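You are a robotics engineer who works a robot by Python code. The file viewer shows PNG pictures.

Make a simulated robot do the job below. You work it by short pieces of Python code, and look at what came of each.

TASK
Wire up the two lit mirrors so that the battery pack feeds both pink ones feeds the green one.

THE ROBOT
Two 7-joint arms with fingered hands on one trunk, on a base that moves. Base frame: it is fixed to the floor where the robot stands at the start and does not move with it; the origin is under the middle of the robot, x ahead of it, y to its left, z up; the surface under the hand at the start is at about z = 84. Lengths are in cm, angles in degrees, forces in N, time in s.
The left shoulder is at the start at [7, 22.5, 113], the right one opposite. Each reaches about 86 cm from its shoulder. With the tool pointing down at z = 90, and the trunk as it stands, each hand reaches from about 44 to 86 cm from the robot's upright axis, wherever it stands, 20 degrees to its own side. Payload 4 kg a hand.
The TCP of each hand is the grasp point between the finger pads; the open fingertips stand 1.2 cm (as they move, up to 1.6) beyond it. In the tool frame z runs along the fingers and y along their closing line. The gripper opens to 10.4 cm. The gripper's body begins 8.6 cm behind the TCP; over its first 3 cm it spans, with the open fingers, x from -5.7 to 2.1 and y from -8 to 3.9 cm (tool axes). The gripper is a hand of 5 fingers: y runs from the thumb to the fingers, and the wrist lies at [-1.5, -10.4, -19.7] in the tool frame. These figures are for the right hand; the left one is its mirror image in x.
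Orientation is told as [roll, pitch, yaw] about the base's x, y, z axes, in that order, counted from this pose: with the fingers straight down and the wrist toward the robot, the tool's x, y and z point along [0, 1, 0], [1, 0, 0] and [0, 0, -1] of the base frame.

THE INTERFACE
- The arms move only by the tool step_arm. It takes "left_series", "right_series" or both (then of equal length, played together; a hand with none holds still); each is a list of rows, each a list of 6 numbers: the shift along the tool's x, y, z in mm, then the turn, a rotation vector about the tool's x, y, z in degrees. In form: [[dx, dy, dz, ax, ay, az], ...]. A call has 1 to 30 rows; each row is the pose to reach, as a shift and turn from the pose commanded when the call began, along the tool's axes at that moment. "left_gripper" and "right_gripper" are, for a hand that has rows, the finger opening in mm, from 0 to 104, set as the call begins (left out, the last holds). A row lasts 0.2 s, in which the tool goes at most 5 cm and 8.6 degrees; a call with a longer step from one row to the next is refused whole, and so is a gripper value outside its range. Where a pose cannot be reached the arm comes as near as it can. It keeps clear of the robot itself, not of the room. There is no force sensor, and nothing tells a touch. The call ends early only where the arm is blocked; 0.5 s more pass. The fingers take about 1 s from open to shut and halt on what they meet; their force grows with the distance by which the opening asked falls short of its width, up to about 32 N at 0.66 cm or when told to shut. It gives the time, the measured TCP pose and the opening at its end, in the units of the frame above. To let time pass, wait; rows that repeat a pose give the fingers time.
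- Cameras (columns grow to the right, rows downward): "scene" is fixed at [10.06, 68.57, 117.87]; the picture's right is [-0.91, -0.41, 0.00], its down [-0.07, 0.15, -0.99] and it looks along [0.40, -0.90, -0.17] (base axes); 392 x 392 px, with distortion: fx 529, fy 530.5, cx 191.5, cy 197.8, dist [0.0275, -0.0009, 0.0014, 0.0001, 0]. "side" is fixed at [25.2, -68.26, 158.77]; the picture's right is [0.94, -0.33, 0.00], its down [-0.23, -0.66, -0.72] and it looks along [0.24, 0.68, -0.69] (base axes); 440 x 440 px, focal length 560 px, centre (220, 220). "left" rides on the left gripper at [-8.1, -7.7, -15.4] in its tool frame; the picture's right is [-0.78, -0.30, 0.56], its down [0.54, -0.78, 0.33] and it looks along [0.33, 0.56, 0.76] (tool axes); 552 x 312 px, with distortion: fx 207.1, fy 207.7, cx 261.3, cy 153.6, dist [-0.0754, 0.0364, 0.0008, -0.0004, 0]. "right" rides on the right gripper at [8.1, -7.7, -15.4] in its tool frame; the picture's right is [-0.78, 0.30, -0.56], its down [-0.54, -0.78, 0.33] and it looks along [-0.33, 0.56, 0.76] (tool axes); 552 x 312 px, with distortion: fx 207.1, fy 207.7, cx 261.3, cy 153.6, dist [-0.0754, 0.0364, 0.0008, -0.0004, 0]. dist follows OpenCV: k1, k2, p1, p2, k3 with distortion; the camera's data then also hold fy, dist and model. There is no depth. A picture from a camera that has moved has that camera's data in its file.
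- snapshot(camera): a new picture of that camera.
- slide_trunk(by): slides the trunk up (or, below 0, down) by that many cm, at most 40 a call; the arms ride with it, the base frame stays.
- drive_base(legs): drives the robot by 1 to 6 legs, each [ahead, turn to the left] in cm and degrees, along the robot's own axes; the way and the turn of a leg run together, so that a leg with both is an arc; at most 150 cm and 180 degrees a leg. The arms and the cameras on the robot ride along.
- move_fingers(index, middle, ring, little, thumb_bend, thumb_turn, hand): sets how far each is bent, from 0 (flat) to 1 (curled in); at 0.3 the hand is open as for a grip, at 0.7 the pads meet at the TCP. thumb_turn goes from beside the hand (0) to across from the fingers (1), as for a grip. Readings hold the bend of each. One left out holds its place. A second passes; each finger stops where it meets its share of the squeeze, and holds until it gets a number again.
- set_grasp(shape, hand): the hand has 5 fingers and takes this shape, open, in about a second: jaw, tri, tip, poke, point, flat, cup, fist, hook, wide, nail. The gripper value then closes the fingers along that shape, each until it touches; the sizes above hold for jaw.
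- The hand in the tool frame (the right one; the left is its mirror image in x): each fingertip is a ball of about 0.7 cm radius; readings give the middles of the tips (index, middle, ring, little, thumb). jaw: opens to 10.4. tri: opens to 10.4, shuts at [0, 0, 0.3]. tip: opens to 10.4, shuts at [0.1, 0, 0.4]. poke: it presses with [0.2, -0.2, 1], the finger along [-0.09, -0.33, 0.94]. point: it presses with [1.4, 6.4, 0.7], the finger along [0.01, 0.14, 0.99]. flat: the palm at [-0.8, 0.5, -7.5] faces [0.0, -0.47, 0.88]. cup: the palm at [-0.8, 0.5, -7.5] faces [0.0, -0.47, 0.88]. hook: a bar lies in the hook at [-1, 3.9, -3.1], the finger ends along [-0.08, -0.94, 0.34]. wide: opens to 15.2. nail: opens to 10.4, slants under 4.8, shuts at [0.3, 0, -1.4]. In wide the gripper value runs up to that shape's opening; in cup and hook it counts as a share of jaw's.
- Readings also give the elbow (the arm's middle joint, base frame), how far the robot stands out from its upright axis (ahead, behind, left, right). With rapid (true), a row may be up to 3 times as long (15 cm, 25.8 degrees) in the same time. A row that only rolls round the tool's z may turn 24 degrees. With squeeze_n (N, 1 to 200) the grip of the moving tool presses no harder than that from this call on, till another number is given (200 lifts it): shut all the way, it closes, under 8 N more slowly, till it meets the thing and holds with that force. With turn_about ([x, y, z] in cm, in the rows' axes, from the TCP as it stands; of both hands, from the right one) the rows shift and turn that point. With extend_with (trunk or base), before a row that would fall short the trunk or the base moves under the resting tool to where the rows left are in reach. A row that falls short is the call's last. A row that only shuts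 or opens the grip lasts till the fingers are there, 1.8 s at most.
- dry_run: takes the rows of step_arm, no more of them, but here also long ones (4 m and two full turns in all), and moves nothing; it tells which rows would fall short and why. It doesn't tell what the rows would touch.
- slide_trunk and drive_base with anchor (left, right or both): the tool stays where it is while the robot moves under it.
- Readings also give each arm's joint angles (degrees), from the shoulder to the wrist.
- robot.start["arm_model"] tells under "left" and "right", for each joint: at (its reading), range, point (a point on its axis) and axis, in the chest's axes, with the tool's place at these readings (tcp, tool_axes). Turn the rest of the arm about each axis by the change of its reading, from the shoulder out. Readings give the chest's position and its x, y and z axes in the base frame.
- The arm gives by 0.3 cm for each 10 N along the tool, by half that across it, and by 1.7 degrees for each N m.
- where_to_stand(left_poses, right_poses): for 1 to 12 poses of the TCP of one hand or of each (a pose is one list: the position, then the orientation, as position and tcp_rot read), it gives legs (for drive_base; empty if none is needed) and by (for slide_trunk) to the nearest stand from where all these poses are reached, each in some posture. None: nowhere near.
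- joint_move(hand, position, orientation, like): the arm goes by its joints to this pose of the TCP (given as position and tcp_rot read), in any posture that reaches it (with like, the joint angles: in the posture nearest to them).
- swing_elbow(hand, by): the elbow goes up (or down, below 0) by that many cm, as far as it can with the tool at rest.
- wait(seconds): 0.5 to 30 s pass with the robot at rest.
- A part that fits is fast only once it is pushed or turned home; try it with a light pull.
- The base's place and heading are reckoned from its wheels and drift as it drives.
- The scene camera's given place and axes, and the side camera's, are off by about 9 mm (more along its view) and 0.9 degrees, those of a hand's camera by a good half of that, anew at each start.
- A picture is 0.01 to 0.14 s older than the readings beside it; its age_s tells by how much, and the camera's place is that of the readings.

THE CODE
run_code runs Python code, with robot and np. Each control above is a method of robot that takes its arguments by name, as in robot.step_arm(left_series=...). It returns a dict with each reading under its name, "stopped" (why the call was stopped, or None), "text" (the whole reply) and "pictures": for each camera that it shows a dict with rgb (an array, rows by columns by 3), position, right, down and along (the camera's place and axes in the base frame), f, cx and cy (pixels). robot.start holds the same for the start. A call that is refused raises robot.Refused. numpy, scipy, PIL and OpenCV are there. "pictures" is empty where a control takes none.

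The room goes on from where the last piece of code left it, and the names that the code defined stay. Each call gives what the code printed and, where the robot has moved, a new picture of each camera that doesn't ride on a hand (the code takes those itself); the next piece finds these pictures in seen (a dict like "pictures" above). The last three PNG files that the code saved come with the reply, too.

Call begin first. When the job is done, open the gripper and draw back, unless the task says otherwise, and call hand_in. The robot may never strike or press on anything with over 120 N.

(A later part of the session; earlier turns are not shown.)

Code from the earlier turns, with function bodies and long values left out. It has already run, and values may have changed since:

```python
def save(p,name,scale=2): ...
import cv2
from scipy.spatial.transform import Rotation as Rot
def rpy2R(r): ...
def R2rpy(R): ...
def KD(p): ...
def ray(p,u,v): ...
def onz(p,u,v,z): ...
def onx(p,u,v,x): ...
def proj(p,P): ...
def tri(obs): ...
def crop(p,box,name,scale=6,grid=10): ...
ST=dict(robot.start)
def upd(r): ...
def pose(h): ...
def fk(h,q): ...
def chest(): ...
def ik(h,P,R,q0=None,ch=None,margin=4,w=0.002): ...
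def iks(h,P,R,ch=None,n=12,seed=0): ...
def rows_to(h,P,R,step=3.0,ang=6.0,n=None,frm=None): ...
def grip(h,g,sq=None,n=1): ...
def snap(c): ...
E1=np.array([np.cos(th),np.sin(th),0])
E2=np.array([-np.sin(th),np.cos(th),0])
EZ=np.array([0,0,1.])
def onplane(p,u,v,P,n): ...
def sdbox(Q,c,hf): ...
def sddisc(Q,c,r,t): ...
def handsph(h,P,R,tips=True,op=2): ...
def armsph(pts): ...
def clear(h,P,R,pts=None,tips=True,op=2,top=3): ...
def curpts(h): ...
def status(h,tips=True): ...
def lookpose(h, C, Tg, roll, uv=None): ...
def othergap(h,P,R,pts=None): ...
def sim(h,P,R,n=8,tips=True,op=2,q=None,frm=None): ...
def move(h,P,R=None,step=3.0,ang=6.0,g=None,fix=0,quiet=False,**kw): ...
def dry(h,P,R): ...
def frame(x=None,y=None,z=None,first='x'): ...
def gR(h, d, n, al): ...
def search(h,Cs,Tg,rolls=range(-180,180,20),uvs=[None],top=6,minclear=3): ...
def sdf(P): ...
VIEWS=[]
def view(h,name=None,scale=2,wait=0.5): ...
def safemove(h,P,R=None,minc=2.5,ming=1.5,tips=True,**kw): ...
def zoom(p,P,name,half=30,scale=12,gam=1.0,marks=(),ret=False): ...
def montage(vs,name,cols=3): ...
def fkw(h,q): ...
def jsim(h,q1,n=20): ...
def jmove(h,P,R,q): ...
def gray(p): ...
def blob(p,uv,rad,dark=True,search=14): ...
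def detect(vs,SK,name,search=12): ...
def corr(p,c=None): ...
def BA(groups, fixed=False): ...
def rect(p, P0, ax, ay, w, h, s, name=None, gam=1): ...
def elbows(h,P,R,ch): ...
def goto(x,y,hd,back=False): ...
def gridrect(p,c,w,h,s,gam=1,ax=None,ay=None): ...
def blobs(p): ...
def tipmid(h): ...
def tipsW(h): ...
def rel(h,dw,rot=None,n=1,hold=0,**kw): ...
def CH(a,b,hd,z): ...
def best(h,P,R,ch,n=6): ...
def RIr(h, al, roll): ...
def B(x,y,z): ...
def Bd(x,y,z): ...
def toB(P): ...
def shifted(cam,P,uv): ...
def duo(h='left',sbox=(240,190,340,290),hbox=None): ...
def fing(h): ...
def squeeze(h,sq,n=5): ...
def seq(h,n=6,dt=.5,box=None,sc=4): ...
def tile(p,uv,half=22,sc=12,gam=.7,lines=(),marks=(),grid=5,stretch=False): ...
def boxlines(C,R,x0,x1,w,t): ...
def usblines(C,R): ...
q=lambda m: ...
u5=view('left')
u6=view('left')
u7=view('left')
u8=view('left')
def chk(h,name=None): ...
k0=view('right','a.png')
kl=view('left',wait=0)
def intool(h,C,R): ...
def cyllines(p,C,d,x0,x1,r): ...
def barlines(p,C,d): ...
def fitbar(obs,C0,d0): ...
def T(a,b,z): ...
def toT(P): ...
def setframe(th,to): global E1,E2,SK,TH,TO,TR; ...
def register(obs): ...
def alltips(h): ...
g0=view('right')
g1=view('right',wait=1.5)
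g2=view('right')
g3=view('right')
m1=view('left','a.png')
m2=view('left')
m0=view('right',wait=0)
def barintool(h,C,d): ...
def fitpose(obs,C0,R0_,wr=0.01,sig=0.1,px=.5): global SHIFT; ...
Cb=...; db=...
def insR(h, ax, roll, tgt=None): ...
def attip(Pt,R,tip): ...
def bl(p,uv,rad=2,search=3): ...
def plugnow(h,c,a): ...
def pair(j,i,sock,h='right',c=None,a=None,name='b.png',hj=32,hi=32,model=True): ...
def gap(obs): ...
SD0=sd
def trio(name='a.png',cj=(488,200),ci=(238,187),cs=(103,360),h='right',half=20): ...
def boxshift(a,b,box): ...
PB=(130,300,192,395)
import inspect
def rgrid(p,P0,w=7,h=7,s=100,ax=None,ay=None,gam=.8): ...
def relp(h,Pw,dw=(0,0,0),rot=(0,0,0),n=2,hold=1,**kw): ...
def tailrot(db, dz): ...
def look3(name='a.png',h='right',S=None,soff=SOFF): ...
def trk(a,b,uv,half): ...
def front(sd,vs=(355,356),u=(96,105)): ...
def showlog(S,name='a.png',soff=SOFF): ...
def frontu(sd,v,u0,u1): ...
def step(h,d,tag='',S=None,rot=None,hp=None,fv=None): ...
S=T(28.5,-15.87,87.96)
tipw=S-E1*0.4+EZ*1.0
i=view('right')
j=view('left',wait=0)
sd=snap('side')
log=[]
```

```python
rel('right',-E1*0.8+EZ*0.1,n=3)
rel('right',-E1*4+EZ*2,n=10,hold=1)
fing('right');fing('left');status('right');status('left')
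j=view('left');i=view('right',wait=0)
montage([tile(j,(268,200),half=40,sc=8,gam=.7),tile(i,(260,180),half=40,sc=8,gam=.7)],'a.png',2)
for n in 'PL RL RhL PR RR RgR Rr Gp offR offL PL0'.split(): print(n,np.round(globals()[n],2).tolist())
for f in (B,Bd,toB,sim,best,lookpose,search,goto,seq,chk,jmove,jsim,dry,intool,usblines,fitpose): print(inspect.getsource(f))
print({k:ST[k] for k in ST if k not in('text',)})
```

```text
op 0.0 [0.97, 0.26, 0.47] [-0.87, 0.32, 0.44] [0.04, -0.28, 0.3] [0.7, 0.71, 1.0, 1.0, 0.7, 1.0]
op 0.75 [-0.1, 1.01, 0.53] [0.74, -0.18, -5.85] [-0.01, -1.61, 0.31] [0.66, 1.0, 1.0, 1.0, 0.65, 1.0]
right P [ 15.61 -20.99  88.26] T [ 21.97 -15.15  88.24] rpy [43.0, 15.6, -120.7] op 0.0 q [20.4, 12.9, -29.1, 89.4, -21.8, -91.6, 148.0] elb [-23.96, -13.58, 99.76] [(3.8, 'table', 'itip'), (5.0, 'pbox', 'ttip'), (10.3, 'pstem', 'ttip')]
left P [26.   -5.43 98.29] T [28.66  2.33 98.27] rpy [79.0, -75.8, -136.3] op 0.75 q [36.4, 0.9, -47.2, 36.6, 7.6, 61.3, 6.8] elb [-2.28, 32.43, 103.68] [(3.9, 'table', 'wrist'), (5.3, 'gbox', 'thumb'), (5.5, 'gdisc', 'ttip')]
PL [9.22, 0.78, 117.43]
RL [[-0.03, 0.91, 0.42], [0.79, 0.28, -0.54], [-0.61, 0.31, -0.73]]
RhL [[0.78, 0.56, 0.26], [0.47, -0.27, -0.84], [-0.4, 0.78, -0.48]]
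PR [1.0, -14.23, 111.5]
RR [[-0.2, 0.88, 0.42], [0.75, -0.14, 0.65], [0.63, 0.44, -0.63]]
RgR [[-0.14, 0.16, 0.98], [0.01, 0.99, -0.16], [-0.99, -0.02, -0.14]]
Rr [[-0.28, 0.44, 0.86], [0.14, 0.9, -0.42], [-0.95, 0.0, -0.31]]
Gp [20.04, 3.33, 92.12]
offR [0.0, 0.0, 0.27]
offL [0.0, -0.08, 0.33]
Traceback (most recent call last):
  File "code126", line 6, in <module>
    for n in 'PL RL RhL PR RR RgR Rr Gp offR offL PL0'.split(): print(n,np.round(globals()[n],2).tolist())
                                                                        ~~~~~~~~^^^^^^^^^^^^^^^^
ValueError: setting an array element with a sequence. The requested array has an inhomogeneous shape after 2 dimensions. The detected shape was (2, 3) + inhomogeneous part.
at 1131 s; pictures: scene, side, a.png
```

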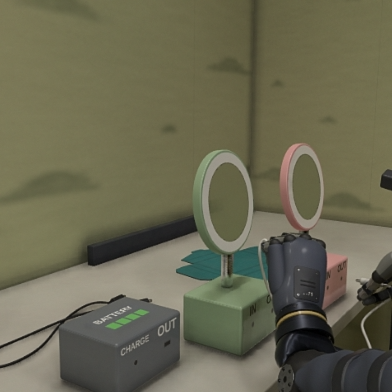

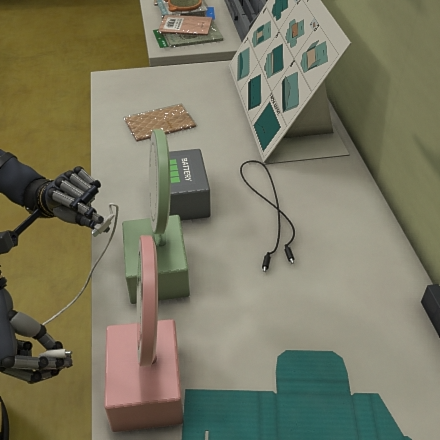

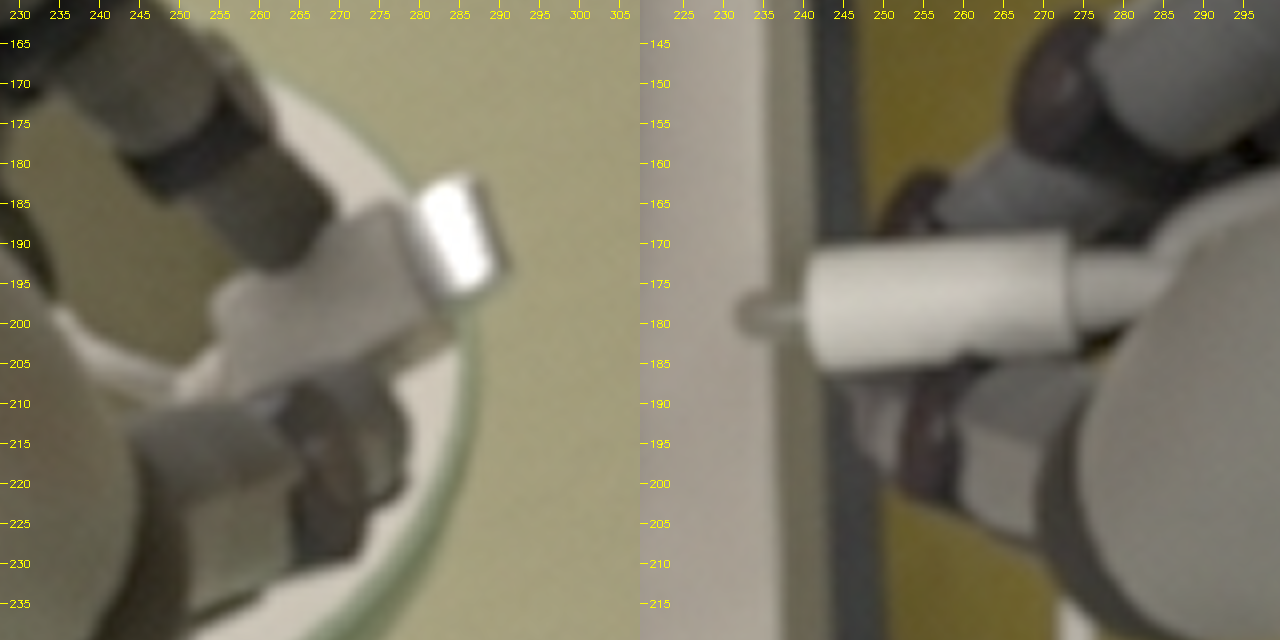

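```python
Ls=[v for v in VIEWS if v['hand']=='left']
sel=[Ls[k] for k in (-40,-30,-20,-10,-1)]
print([ (v['id'],v['tips'][0].tolist(),v['tips'][4].tolist()) for v in sel])
montage([tile(v,(268,200),half=30,sc=5,gam=.7) for v in sel],'a.png',5)
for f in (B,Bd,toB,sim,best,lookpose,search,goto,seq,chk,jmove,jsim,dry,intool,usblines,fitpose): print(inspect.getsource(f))
print({k:ST[k] for k in ST if k not in('text',)})
```

```text
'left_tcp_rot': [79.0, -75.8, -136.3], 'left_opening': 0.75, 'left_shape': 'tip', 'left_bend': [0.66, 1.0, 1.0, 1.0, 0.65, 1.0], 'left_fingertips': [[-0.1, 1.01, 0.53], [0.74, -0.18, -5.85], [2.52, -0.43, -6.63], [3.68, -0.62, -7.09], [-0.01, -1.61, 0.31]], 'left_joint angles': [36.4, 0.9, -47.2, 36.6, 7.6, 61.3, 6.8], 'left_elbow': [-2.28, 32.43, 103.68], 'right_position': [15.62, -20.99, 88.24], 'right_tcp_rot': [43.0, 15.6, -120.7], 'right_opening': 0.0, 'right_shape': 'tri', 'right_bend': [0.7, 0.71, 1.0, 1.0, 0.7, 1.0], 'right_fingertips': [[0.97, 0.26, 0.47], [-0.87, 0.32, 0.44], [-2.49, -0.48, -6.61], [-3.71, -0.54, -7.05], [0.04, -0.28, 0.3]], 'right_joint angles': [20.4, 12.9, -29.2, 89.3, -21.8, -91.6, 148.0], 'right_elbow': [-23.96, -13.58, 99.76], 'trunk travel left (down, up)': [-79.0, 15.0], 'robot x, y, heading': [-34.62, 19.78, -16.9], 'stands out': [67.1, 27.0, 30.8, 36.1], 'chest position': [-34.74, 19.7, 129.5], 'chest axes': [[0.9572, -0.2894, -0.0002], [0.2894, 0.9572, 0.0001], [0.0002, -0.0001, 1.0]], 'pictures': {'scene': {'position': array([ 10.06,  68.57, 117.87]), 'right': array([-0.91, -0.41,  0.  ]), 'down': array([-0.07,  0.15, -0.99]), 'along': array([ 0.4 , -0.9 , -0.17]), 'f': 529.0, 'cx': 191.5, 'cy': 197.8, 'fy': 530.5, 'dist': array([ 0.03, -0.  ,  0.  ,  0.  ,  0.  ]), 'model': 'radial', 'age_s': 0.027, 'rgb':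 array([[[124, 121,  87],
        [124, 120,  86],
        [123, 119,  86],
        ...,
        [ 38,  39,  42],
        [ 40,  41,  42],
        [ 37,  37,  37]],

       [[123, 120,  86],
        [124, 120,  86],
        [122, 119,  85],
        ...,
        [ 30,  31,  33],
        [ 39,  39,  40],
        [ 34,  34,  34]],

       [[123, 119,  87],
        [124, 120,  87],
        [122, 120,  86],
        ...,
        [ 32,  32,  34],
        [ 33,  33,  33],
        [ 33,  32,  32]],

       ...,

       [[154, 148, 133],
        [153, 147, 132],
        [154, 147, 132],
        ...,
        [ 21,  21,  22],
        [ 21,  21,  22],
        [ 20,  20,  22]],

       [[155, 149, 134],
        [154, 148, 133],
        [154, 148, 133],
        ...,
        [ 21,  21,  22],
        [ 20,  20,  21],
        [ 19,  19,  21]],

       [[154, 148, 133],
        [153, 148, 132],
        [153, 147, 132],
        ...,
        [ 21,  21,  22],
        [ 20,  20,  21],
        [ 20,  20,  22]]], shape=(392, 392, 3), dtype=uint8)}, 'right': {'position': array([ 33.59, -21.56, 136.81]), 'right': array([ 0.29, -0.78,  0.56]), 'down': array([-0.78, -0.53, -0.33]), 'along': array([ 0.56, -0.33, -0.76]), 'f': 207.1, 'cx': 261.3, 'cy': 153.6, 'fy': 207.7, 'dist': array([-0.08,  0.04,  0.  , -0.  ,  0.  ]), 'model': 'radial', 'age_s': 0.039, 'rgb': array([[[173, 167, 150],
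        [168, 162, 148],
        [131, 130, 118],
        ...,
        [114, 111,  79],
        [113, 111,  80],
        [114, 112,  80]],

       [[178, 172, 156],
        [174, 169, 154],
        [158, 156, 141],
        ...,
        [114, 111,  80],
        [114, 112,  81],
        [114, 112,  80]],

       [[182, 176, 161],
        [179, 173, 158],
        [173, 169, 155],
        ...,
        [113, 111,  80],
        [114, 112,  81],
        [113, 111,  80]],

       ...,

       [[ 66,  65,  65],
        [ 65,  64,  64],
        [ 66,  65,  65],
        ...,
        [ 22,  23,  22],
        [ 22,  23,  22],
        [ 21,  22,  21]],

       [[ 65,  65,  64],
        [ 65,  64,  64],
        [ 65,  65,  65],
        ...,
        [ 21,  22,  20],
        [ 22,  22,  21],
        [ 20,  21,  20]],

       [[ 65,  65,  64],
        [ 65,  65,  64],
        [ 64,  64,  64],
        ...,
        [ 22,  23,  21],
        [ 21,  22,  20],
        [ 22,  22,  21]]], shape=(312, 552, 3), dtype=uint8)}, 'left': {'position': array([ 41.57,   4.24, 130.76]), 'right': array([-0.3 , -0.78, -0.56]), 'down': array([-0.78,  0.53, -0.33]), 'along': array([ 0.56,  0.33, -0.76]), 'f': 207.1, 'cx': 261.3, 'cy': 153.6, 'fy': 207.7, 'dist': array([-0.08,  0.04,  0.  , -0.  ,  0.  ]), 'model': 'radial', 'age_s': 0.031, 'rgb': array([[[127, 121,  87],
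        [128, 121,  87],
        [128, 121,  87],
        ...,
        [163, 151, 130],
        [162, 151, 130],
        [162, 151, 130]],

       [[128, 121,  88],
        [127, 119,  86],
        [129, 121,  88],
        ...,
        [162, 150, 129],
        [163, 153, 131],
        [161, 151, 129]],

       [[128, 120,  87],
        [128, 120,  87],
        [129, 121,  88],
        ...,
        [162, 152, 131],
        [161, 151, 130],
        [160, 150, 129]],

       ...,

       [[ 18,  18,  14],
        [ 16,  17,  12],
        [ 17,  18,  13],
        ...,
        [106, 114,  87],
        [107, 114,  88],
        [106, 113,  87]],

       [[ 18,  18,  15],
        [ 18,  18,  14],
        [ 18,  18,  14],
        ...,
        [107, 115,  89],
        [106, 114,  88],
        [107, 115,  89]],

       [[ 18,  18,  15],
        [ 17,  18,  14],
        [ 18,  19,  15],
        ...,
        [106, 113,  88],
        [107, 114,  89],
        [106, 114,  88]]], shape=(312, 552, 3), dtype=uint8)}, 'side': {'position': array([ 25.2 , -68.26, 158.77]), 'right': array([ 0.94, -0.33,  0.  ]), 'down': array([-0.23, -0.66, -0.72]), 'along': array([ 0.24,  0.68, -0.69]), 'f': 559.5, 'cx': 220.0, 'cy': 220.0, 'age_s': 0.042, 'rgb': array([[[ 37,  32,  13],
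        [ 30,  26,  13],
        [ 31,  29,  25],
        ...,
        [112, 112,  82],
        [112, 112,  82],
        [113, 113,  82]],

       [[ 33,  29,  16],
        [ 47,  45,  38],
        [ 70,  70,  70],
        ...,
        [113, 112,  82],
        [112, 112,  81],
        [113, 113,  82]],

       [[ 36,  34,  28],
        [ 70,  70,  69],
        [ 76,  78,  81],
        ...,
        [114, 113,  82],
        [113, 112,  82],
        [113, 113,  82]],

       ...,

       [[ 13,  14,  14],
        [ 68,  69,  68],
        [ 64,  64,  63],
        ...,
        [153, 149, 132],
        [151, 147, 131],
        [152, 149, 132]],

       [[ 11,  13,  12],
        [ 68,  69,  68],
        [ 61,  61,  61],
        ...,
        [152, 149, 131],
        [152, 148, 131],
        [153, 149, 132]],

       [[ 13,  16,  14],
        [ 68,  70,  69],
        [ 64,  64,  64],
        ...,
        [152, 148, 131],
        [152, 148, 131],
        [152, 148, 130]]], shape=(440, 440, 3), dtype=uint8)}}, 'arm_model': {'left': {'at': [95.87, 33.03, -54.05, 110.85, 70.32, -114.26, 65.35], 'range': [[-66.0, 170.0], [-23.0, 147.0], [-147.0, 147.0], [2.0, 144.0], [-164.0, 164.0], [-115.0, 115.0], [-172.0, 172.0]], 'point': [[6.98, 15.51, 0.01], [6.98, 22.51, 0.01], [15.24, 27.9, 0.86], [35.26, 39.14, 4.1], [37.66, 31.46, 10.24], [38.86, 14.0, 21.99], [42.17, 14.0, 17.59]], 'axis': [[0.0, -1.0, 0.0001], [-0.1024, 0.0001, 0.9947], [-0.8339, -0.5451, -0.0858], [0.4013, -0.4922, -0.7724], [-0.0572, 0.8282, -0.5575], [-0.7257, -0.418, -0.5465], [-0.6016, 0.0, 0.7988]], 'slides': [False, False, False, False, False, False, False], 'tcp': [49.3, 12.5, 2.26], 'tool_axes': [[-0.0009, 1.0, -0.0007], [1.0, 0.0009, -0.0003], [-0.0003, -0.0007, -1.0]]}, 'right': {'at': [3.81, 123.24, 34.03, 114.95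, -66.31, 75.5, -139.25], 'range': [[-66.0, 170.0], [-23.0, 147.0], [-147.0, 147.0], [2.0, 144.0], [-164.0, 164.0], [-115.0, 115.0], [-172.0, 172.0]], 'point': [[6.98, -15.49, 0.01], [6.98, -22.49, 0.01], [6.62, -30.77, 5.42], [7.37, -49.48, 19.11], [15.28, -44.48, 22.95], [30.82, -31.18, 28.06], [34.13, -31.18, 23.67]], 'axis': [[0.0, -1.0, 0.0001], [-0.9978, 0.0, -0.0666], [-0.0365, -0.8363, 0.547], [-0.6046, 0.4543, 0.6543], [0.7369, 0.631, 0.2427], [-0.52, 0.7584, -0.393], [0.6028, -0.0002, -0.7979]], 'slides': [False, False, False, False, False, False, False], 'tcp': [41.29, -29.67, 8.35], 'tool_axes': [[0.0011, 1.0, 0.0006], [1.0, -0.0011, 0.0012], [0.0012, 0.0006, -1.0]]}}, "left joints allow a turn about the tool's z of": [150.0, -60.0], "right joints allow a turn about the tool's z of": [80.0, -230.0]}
at 1131 s; pictures: a.png
```

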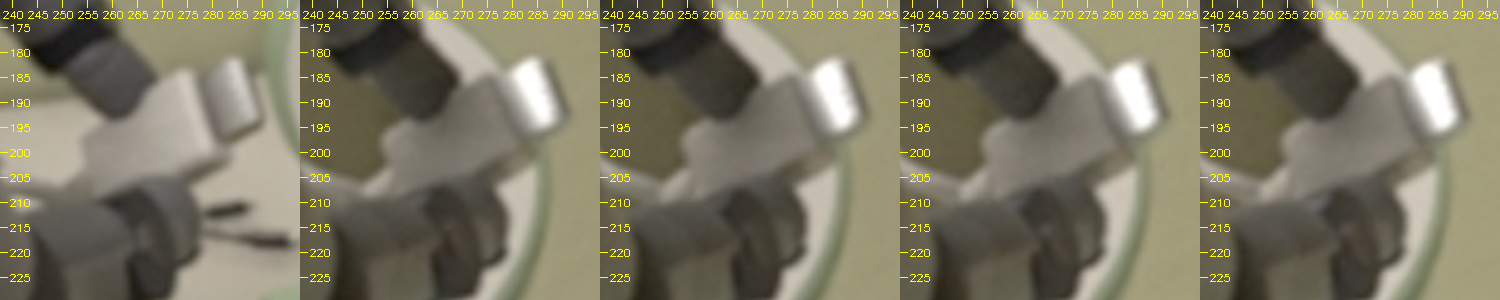

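```python
print(Cb,db,[g['id'] for g in (g0,g1,g2,g3,m0,m1,m2)],[u['id'] for u in (u5,u6,u7,u8,k0,kl)])
for v in VIEWS[g0['id']-14:g3['id']+12]: print(v['id'],v['hand'],v['P'],np.round(R2rpy(v['R'])),v['tips'][0],v['tips'][4])
montage([{'rgb':cv2.resize(np.ascontiguousarray(v['rgb']),None,fx=1,fy=1)} for v in VIEWS[g0['id']-6:g3['id']+4]],'a.png',3)
```

```text
[  0.87 -13.82 111.74] [-0.16  0.98 -0.09] [91, 92, 93, 94, 103, 101, 102] [69, 70, 72, 73, 84, 85]
77 left [ 12.21  39.23 125.33] [  50.    0. -127.] [-0.05  0.99  0.36] [-0.04 -1.56  0.31]
78 left [ 12.19  39.22 125.34] [  50.    0. -127.] [-0.05  0.99  0.36] [-0.04 -1.56  0.31]
79 left [ 14.77  32.63 131.47] [-40. -40. -26.] [-0.05  0.99  0.36] [-0.04 -1.56  0.31]
80 right [  5.75  25.95 110.35] [ 20. -35. -26.] [-0.01  2.14  0.36] [-0.06 -2.17  0.37]
81 left [ 14.77  32.58 131.46] [-40. -40. -26.] [-0.05  0.99  0.36] [-0.04 -1.56  0.31]
82 right [ 5.12 25.96 95.25] [ 20. -35. -26.] [-0.01  2.14  0.36] [-0.06 -2.17  0.37]
83 left [  8.03   5.12 140.36] [-40. -32.  12.] [-0.05  0.99  0.36] [-0.04 -1.56  0.31]
84 right [ 21.57  -0.1  113.85] [ 57. -51.  10.] [-0.01  2.14  0.36] [-0.06 -2.17  0.37]
85 left [  9.22   0.78 117.43] [-40. -18.  17.] [-0.14  1.03  0.45] [ 0.01 -1.57  0.27]
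86 left [  7.9   -6.8  149.27] [-80. -55.  25.] [-0.16  0.99  0.47] [-0.01 -1.62  0.29]
87 right [  0.44 -15.82  99.53] [-72.   0.  69.] [0.77 2.22 0.37] [-0.04 -2.33  0.31]
88 right [ 9.84 -4.29 98.06] [-72.  -0. 107.] [0.77 2.22 0.37] [-0.04 -2.33  0.31]
89 right [12.02  4.74 99.26] [-72.   0.  81.] [0.77 2.22 0.37] [-0.04 -2.33  0.31]
90 right [14.81  8.35 97.09] [-72.  -0.  64.] [0.77 2.22 0.37] [-0.04 -2.33  0.31]
91 right [15.34  1.62 92.56] [-82.   1.  81.] [0.77 2.22 0.37] [-0.04 -2.33  0.31]
92 right [18.34  1.07 92.91] [-82.   1.  81.] [0.77 2.22 0.37] [-0.04 -2.33  0.31]
93 right [18.3   1.03 92.74] [-82.   1.  81.] [0.92 0.96 0.42] [-0.04 -1.12  0.31]
94 right [18.3   1.03 92.74] [-82.   1.  81.] [0.85 1.   0.43] [ 0.08 -1.04  0.33]
95 right [18.3   1.02 92.74] [-82.   1.  81.] [0.89 0.88 0.53] [ 0.08 -1.04  0.33]
96 right [18.3   1.02 92.74] [-82.   1.  81.] [1.03 1.01 0.36] [-0.29 -0.85  0.22]
97 right [18.3   1.02 92.74] [-82.   1.  81.] [1.03 1.01 0.36] [-0.29 -0.85  0.22]
98 left [ 15.32  -0.13 140.5 ] [-80. -55.  25.] [-0.07  0.96  0.39] [-0.02 -1.64  0.32]
99 right [  6.34 -16.81 107.28] [ 45. -26.  -9.] [1.03 1.01 0.36] [-0.29 -0.85  0.22]
100 left [ 16.11   5.99 127.18] [-49. -38.  -1.] [-0.1   1.2   0.46] [ 0.17 -1.6   0.3 ]
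101 left [ 14.32 -12.71 107.72] [-63. -52. -10.] [-0.06  0.97  0.38] [ 0.17 -1.6   0.3 ]
102 left [ 12.99  -8.13 107.67] [-78. -53.  26.] [-0.06  0.97  0.38] [ 0.17 -1.6   0.3 ]
103 right [  1.   -14.23 111.5 ] [ 45. -26.  -9.] [1.03 1.01 0.36] [-0.2  -0.84  0.23]
104 left [ 18.31  18.33 113.6 ] [-49. -38.  -8.] [-0.1   1.08  0.44] [ 0.09 -1.49  0.27]
105 right [  9.24  -3.83 111.61] [ 45. -26. -17.] [1.03 1.01 0.36] [-0.2  -0.85  0.18]
at 1131 s; pictures: a.png
```

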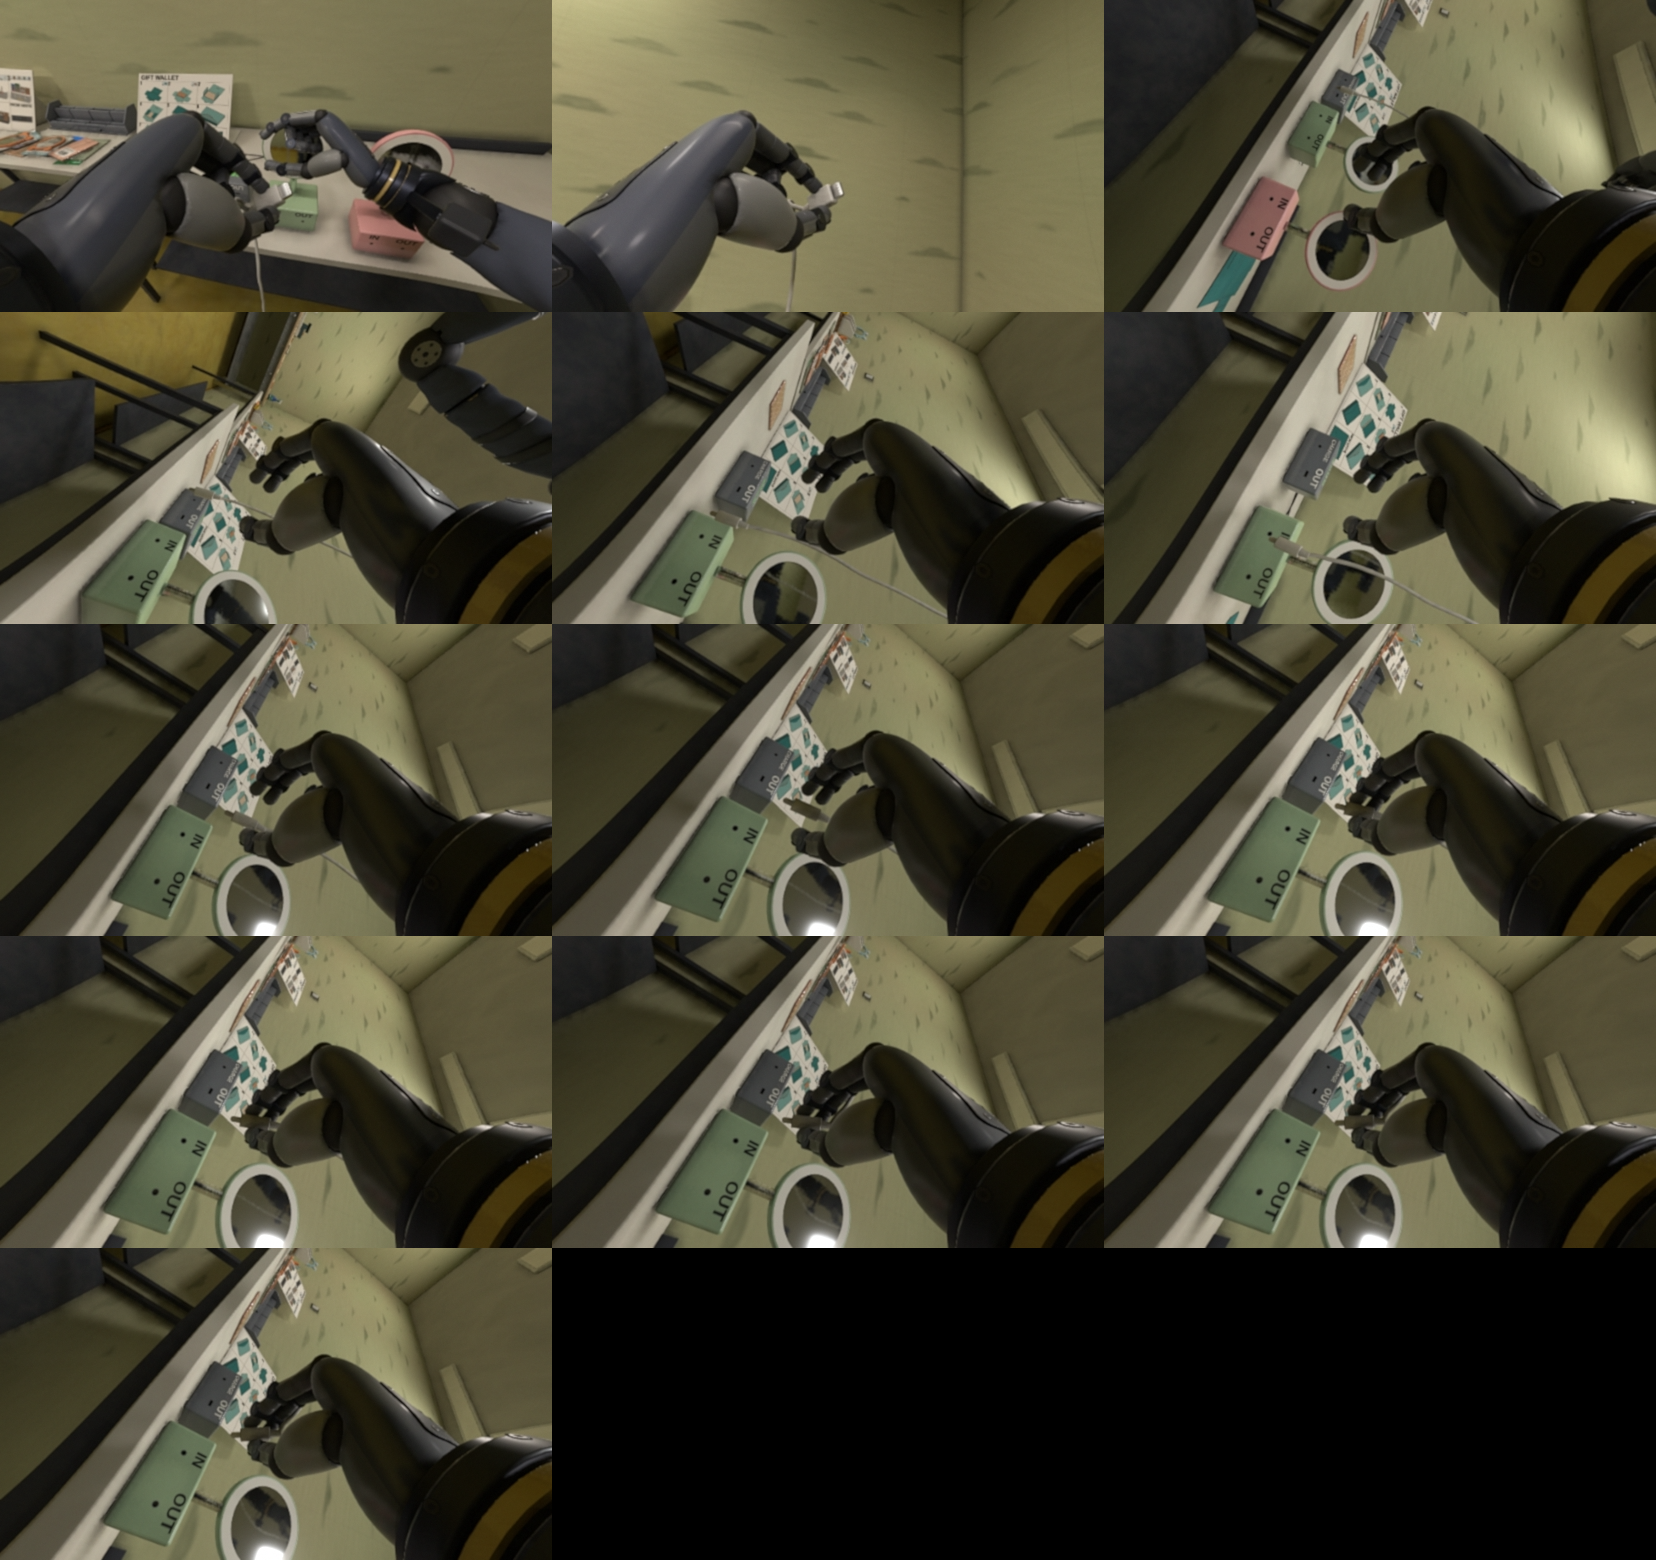

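```python
HL=B(47,-2,0);print(HL,toT(HL))
RLh=rpy2R([-80,-55,20]);RRh=rpy2R([-82,1,76])
PL1=T(16,6,103);PL2=np.r_[HL[:2],130.];PL3=np.r_[HL[:2],154.]
PR1=T(12,-12,96);PR2=np.r_[HL[:2],97.]
pl,rl=pose('left');pr,rr=pose('right')
print('L',sim('left',PL1,rl),np.degrees(Rot.from_matrix(rl.T@RLh).magnitude()))
s=sim('left',PL1,rl);s=sim('left',PL2,RLh,q=s['q'],frm=(PL1,rl));print(s);s=sim('left',PL3,RLh,q=s['q'],frm=(PL2,RLh));print(s)
s=sim('right',PR1,rr);print('R',s,np.degrees(Rot.from_matrix(rr.T@RRh).as_rotvec()))
s=sim('right',PR2,RRh,q=s['q'],frm=(PR1,rr),n=14);print(s)
print(RLh, RRh)
```

```text
[  9.67   4.18 129.49] [ 10.61   8.09 129.47]
L {'err': np.float64(0.0), 'worst': (5.5, 'table', 'wrist', np.float64(0.12)), 'og': 5.2, 'q': array([ 13.,  18., -44.,  87.,   9.,  40.,  -1.]), 'elb': array([-11.,  45.,  99.])} 48.499030619486504
{'err': np.float64(0.0), 'worst': (18.9, 'gdisc', 'ttip', np.float64(0.12)), 'og': 5.9, 'q': array([ -0., -22., -24., 138.,  11., -34.,  10.]), 'elb': array([-24.,  26.,  99.])}
{'err': np.float64(0.0), 'worst': (31.0, 'gdisc', 'ttip', np.float64(0.12)), 'og': 17.3, 'q': array([ 60., -22., -18., 130.,  -7., -78.,  42.]), 'elb': array([  1.,  19., 116.])}
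R {'err': np.float64(0.0), 'worst': (5.3, 'table', 'itip', np.float64(0.12)), 'og': 11.2, 'q': array([  12.,   15.,  -32.,  118.,  -26., -112.,  143.]), 'elb': array([-29., -13.,  98.])} [ 49.74  -9.94 149.34]
{'err': np.float64(6.67), 'worst': (16.0, 'pbox', 'ttip', np.float64(0.07)), 'og': 3.7, 'q': array([-25., -22.,  -2., 110.,  76., -44., 171.]), 'elb': array([-42.,  11., 101.])}
[[ 0.7   0.54  0.47]
 [ 0.44  0.2  -0.88]
 [-0.56  0.82 -0.1 ]] [[-0.14  0.24  0.96]
 [ 0.02  0.97 -0.24]
 [-0.99 -0.02 -0.14]]
at 1131 s; pictures: none, as the robot has not moved
```

```python
def chain(h,ws,n=8,tips=True):
    q=None;frm=pose(h)
    for P,R in ws:
        s=sim(h,P,R,q=q,frm=frm,n=n,tips=tips);print(' ',h,toT(P).round(0),np.round(R2rpy(R)),round(np.degrees(Rot.from_matrix(frm[1].T@R).magnitude())),'err',s['err'],s['worst'][:3],'og',s['og'],s['q'],toT(s['elb']).round(0));q=s['q'];frm=(P,R)
HL=B(52,0,0);print(HL,toT(HL))
RLh=rpy2R([-80,-55,5]);R1=rpy2R([45,-26,-30])
chain('left',[(T(16,10,103),rl),(np.r_[HL[:2],0]+Bd(0,8,0)+EZ*130,RLh),(np.r_[HL[:2],154.],RLh)])
for yaw in (76,90):
    RRh=rpy2R([-82,1,yaw])
    chain('right',[(T(14,-12,96),rr),(T(12,-4,104),R1),(np.r_[HL[:2],99.],RRh),(np.r_[HL[:2],92.],RRh)],n=12)
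```

```text
[ 15.03   4.65 129.49] [ 15.73   9.73 129.47]
  left [ 16.  10. 103.] [  79.  -76. -136.] 0 err 0.0 (5.5, 'table', 'wrist') og 8.4 [ 12.  24. -42.  89.  10.  42.   2.] [-19.  46. 100.]
  left [ 16.  18. 130.] [-80. -55.   5.] 51 err 0.0 (18.2, 'gdisc', 'ttip') og 10.5 [ 19.  26. -14. 129.  42. -20.  38.] [-15.  48. 102.]
  left [ 16.  10. 154.] [-80. -55.   5.] 0 err 0.0 (28.9, 'gdisc', 'ttip') og 28.2 [ 64.   3. -16. 119.  26. -60.  55.] [  3.  35. 117.]
  right [ 14. -12.  96.] [  43.   16. -121.] 0 err 0.0 (4.7, 'table', 'itip') og 10.7 [  15.   14.  -32.  114.  -25. -111.  143.] [-21. -17.  99.]
  right [ 12.  -4. 104.] [ 45. -26. -30.] 98 err 0.0 (14.5, 'pbox', 'itip') og 12.5 [ 19.  61. -51. 130. -19. -37. 116.] [-26. -38. 114.]
  right [16. 10. 99.] [-82.   1.  76.] 131 err 0.0 (16.4, 'gbox', 'ttip') og 2.1 [ 49.  37. -95. 113. -46. -42.  15.] [-11. -29. 111.]
  right [16. 10. 92.] [-82.   1.  76.] 0 err 0.0 (10.8, 'table', 'itip') og -1.6 [ 42.  34. -95. 101. -61. -39.  27.] [-13. -27. 108.]
  right [ 14. -12.  96.] [  43.   16. -121.] 0 err 0.0 (4.7, 'table', 'itip') og 10.7 [  15.   14.  -32.  114.  -25. -111.  143.] [-21. -17.  99.]
  right [ 12.  -4. 104.] [ 45. -26. -30.] 98 err 0.0 (14.5, 'pbox', 'itip') og 12.5 [ 19.  61. -51. 130. -19. -37. 116.] [-26. -38. 114.]
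  right [16. 10. 99.] [-82.   1.  90.] 135 err 0.0 (16.0, 'gbox', 'ttip') og 2.6 [ 49.  43. -91. 110. -60. -20.  29.] [-13. -31. 113.]
  right [16. 10. 92.] [-82.   1.  90.] 0 err 0.0 (10.6, 'table', 'ttip') og -1.7 [ 40.  38. -88.  98. -89. -20.  51.] [-14. -30. 109.]
at 1131 s; pictures: none, as the robot has not moved
```

```python
safemove('right',T(14,-13,96),rr,step=1.2,ang=3)
safemove('left',T(16,10,103),rl,step=1.2,ang=3)
safemove('left',T(15,17,122),RLh,step=1.2,ang=3)
safemove('right',T(12,-4,104),R1,step=1.2,ang=3.5)
fing('left');fing('right')
j=view('left','a.png');i=view('right','b.png',wait=0)
```

```text
moved right err 0.25 0.0
moved left err 0.14 0.4
moved left err 0.14 0.2
moved right err 0.14 0.4
op 0.82 [-0.1, 1.01, 0.53] [0.74, -0.18, -5.85] [0.15, -1.65, 0.28] [0.66, 1.0, 1.0, 1.0, 0.64, 1.0]
op 0.0 [0.97, 0.26, 0.47] [-0.87, 0.32, 0.44] [0.04, -0.28, 0.3] [0.7, 0.71, 1.0, 1.0, 0.7, 1.0]
at 1148 s; pictures: scene, side, a.png, b.png
```

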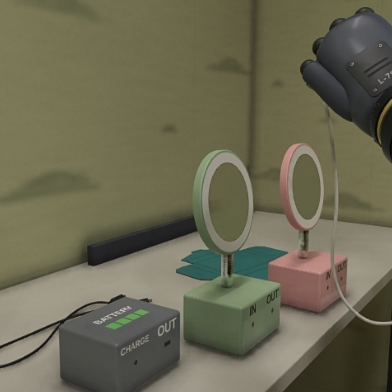

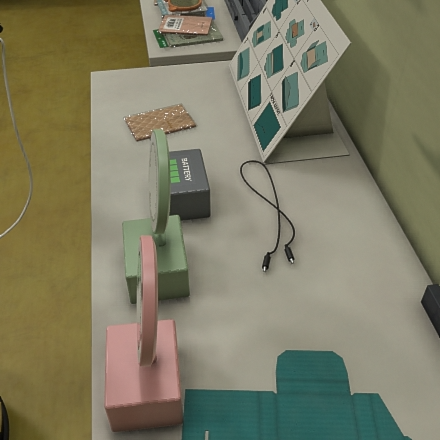

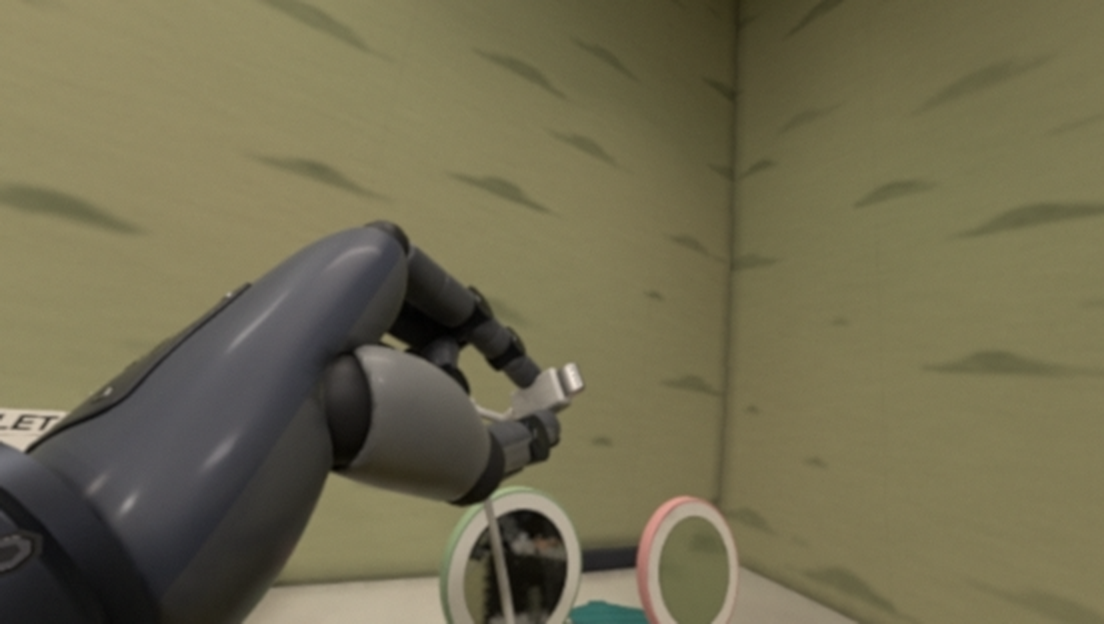

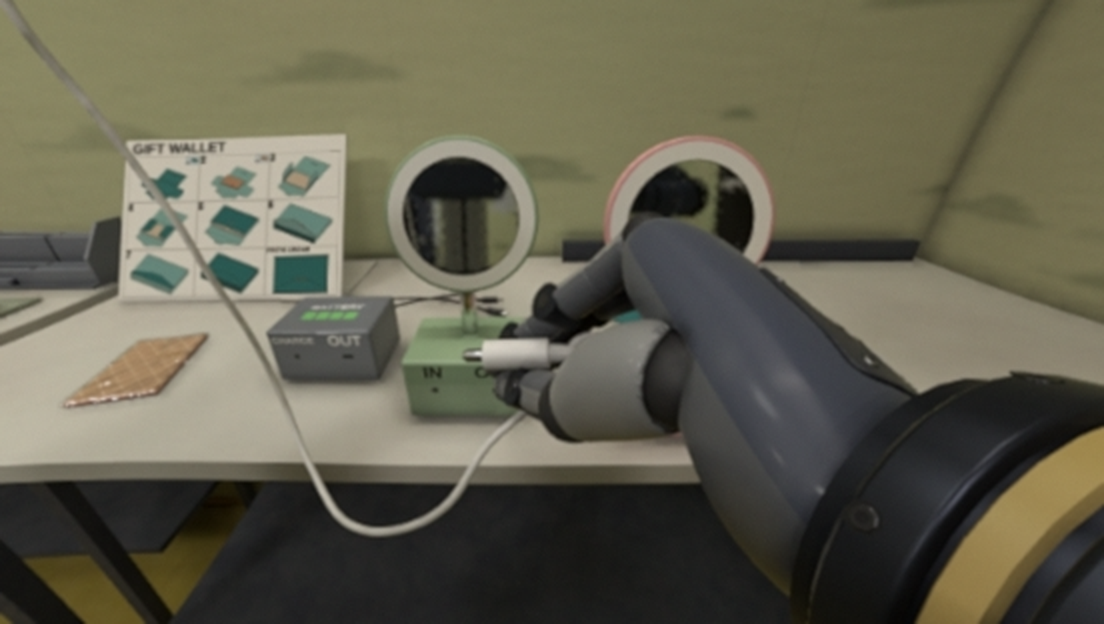

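```python
safemove('right',T(7,0,102),R1,step=1.2,ang=3.5)
safemove('left',T(21,10,130),RLh,step=1.2,ang=3)
safemove('left',T(20,-4,139),RLh,step=1.2,ang=3)
i=view('right','a.png')
RRh=rpy2R([-82,1,85])
Rm=R1@Rot.from_rotvec(Rot.from_matrix(R1.T@RRh).as_rotvec()*.5).as_matrix()
safemove('right',T(10,4,99),Rm,step=1.2,ang=3.5)
i=view('right','b.png');fing('left');fing('right')
```

```text
moved right err 0.25 0.5
moved left err 0.37 0.4
moved left err 0.19 0.5
moved right err 0.08 0.5
op 0.84 [-0.16, 1.0, 0.46] [0.74, -0.18, -5.85] [0.11, -1.55, 0.28] [0.66, 1.0, 1.0, 1.0, 0.64, 1.0]
op 0.0 [0.97, 0.26, 0.47] [-1.02, 0.35, 0.26] [-0.05, -0.25, 0.2] [0.7, 0.71, 1.0, 1.0, 0.7, 1.0]
at 1162 s; pictures: scene, side, a.png, b.png
```

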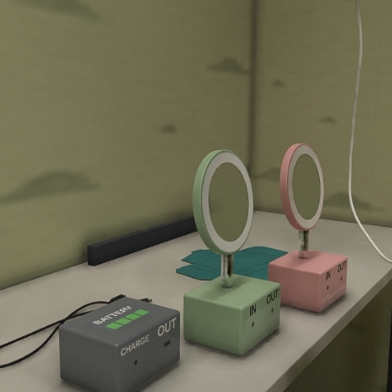

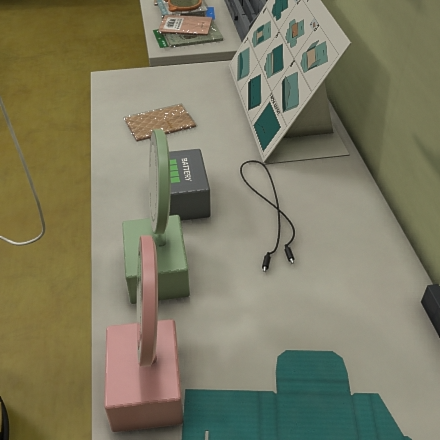

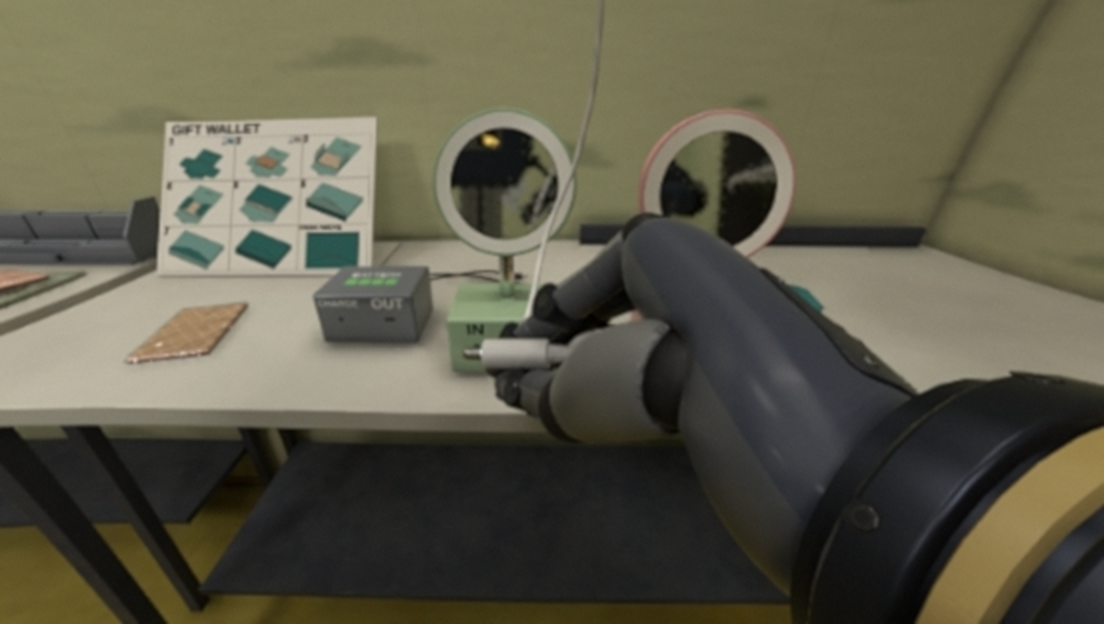

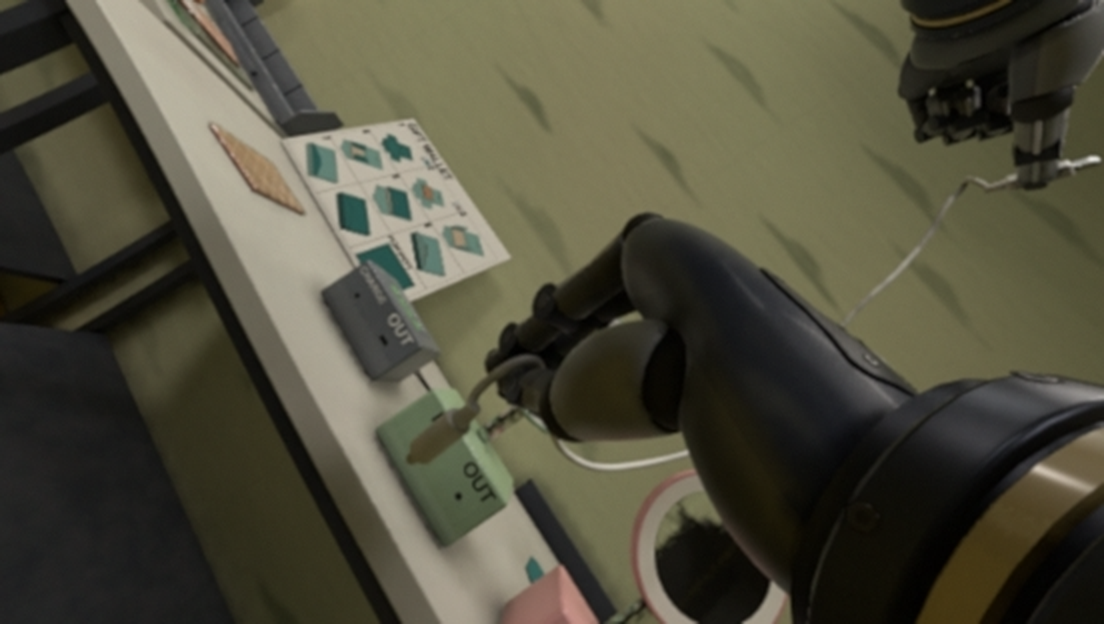

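```python
HL=T(16,6,0)
safemove('right',np.r_[HL[:2],99.],RRh,step=1.2,ang=3.5)
safemove('left',np.r_[HL[:2],148.]-E2*2+E1*1,RLh,step=1.0,ang=3)
i=view('right','a.png');fing('left');fing('right');status('left');status('right')
```

```text
moved right err 0.07 0.5
moved left err 0.15 0.3
op 0.84 [-0.16, 1.0, 0.46] [0.74, -0.18, -5.85] [0.11, -1.55, 0.28] [0.66, 1.0, 1.0, 1.0, 0.64, 1.0]
op 0.0 [0.95, 0.28, 0.4] [-0.82, 0.26, 0.29] [0.07, -0.04, 0.19] [0.7, 0.71, 1.0, 1.0, 0.7, 1.0]
left P [ 15.08  -1.21 147.84] T [ 17.08   4.03 147.82] rpy [-79.8, -55.1, 5.3] op 0.84 q [63.2, 13.3, -36.2, 118.1, 8.8, -47.1, 78.8] elb [8.62, 36.88, 116.16] [(32.0, 'table', 'elbow'), (36.6, 'gdisc', 'fore'), (37.7, 'bbox', 'elbow')]
right P [14.51  0.94 98.96] T [16.05  6.   98.94] rpy [-81.5, 0.9, 84.8] op 0.0 q [42.9, 46.8, -83.9, 112.6, -55.8, -20.7, 22.8] elb [-25.08, -30.11, 112.07] [(16.0, 'gbox', 'ttip'), (16.2, 'table', 'ttip'), (18.1, 'gdisc', 'ttip')]
at 1172 s; pictures: scene, side, a.png
```

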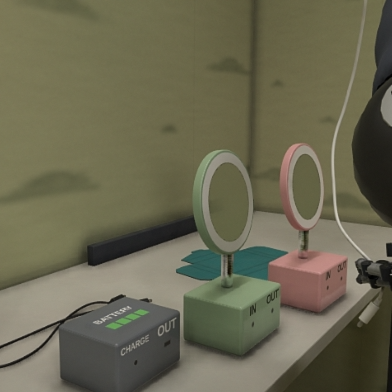

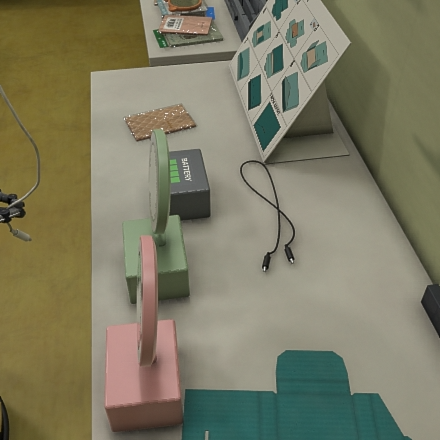

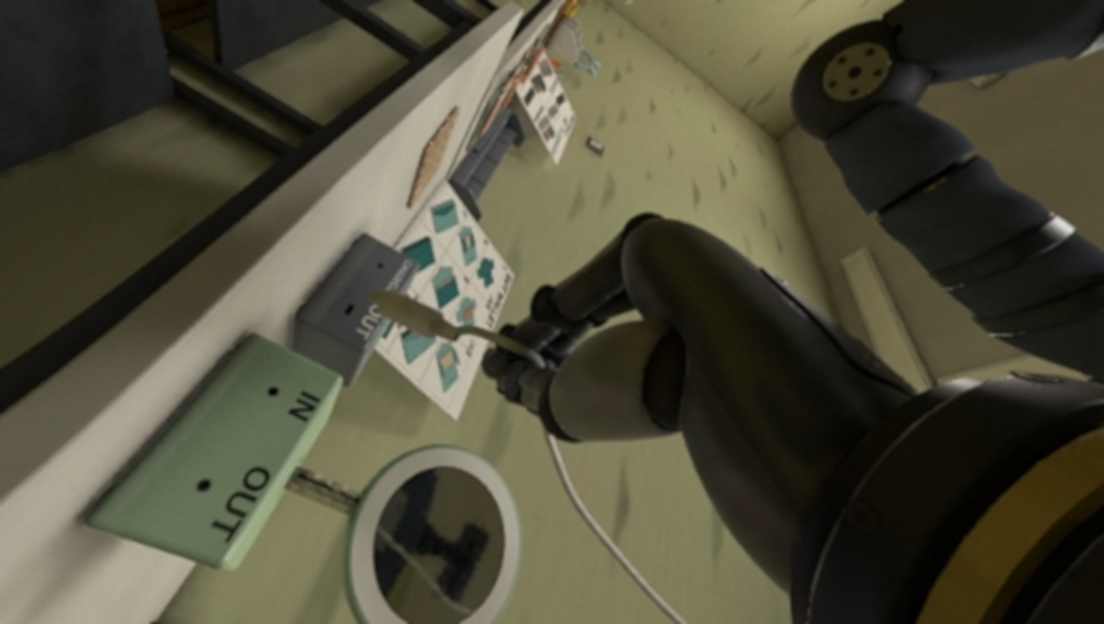

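```python
safemove('left',np.r_[HL[:2],154.],RLh,step=.5,ang=3)
a=view('right');sda=snap('side')
for g in (8,16,26,36,46): grip('right',g,n=3)
upd(robot.wait(seconds=3))
i=view('right','a.png');sd=snap('side');fing('right');montage([tile(sda,(30,215),half=50,sc=5),tile(sd,(30,215),half=50,sc=5)],'b.png',2)
```

```text
moved left err 0.11 0.2
op 4.37 [0.77, 2.9, 0.4] [-0.75, 3.0, 0.41] [0.04, -3.09, 0.35] [0.52, 0.52, 0.95, 0.96, 0.54, 1.0]
at 1186 s; pictures: scene, side, a.png, b.png
```

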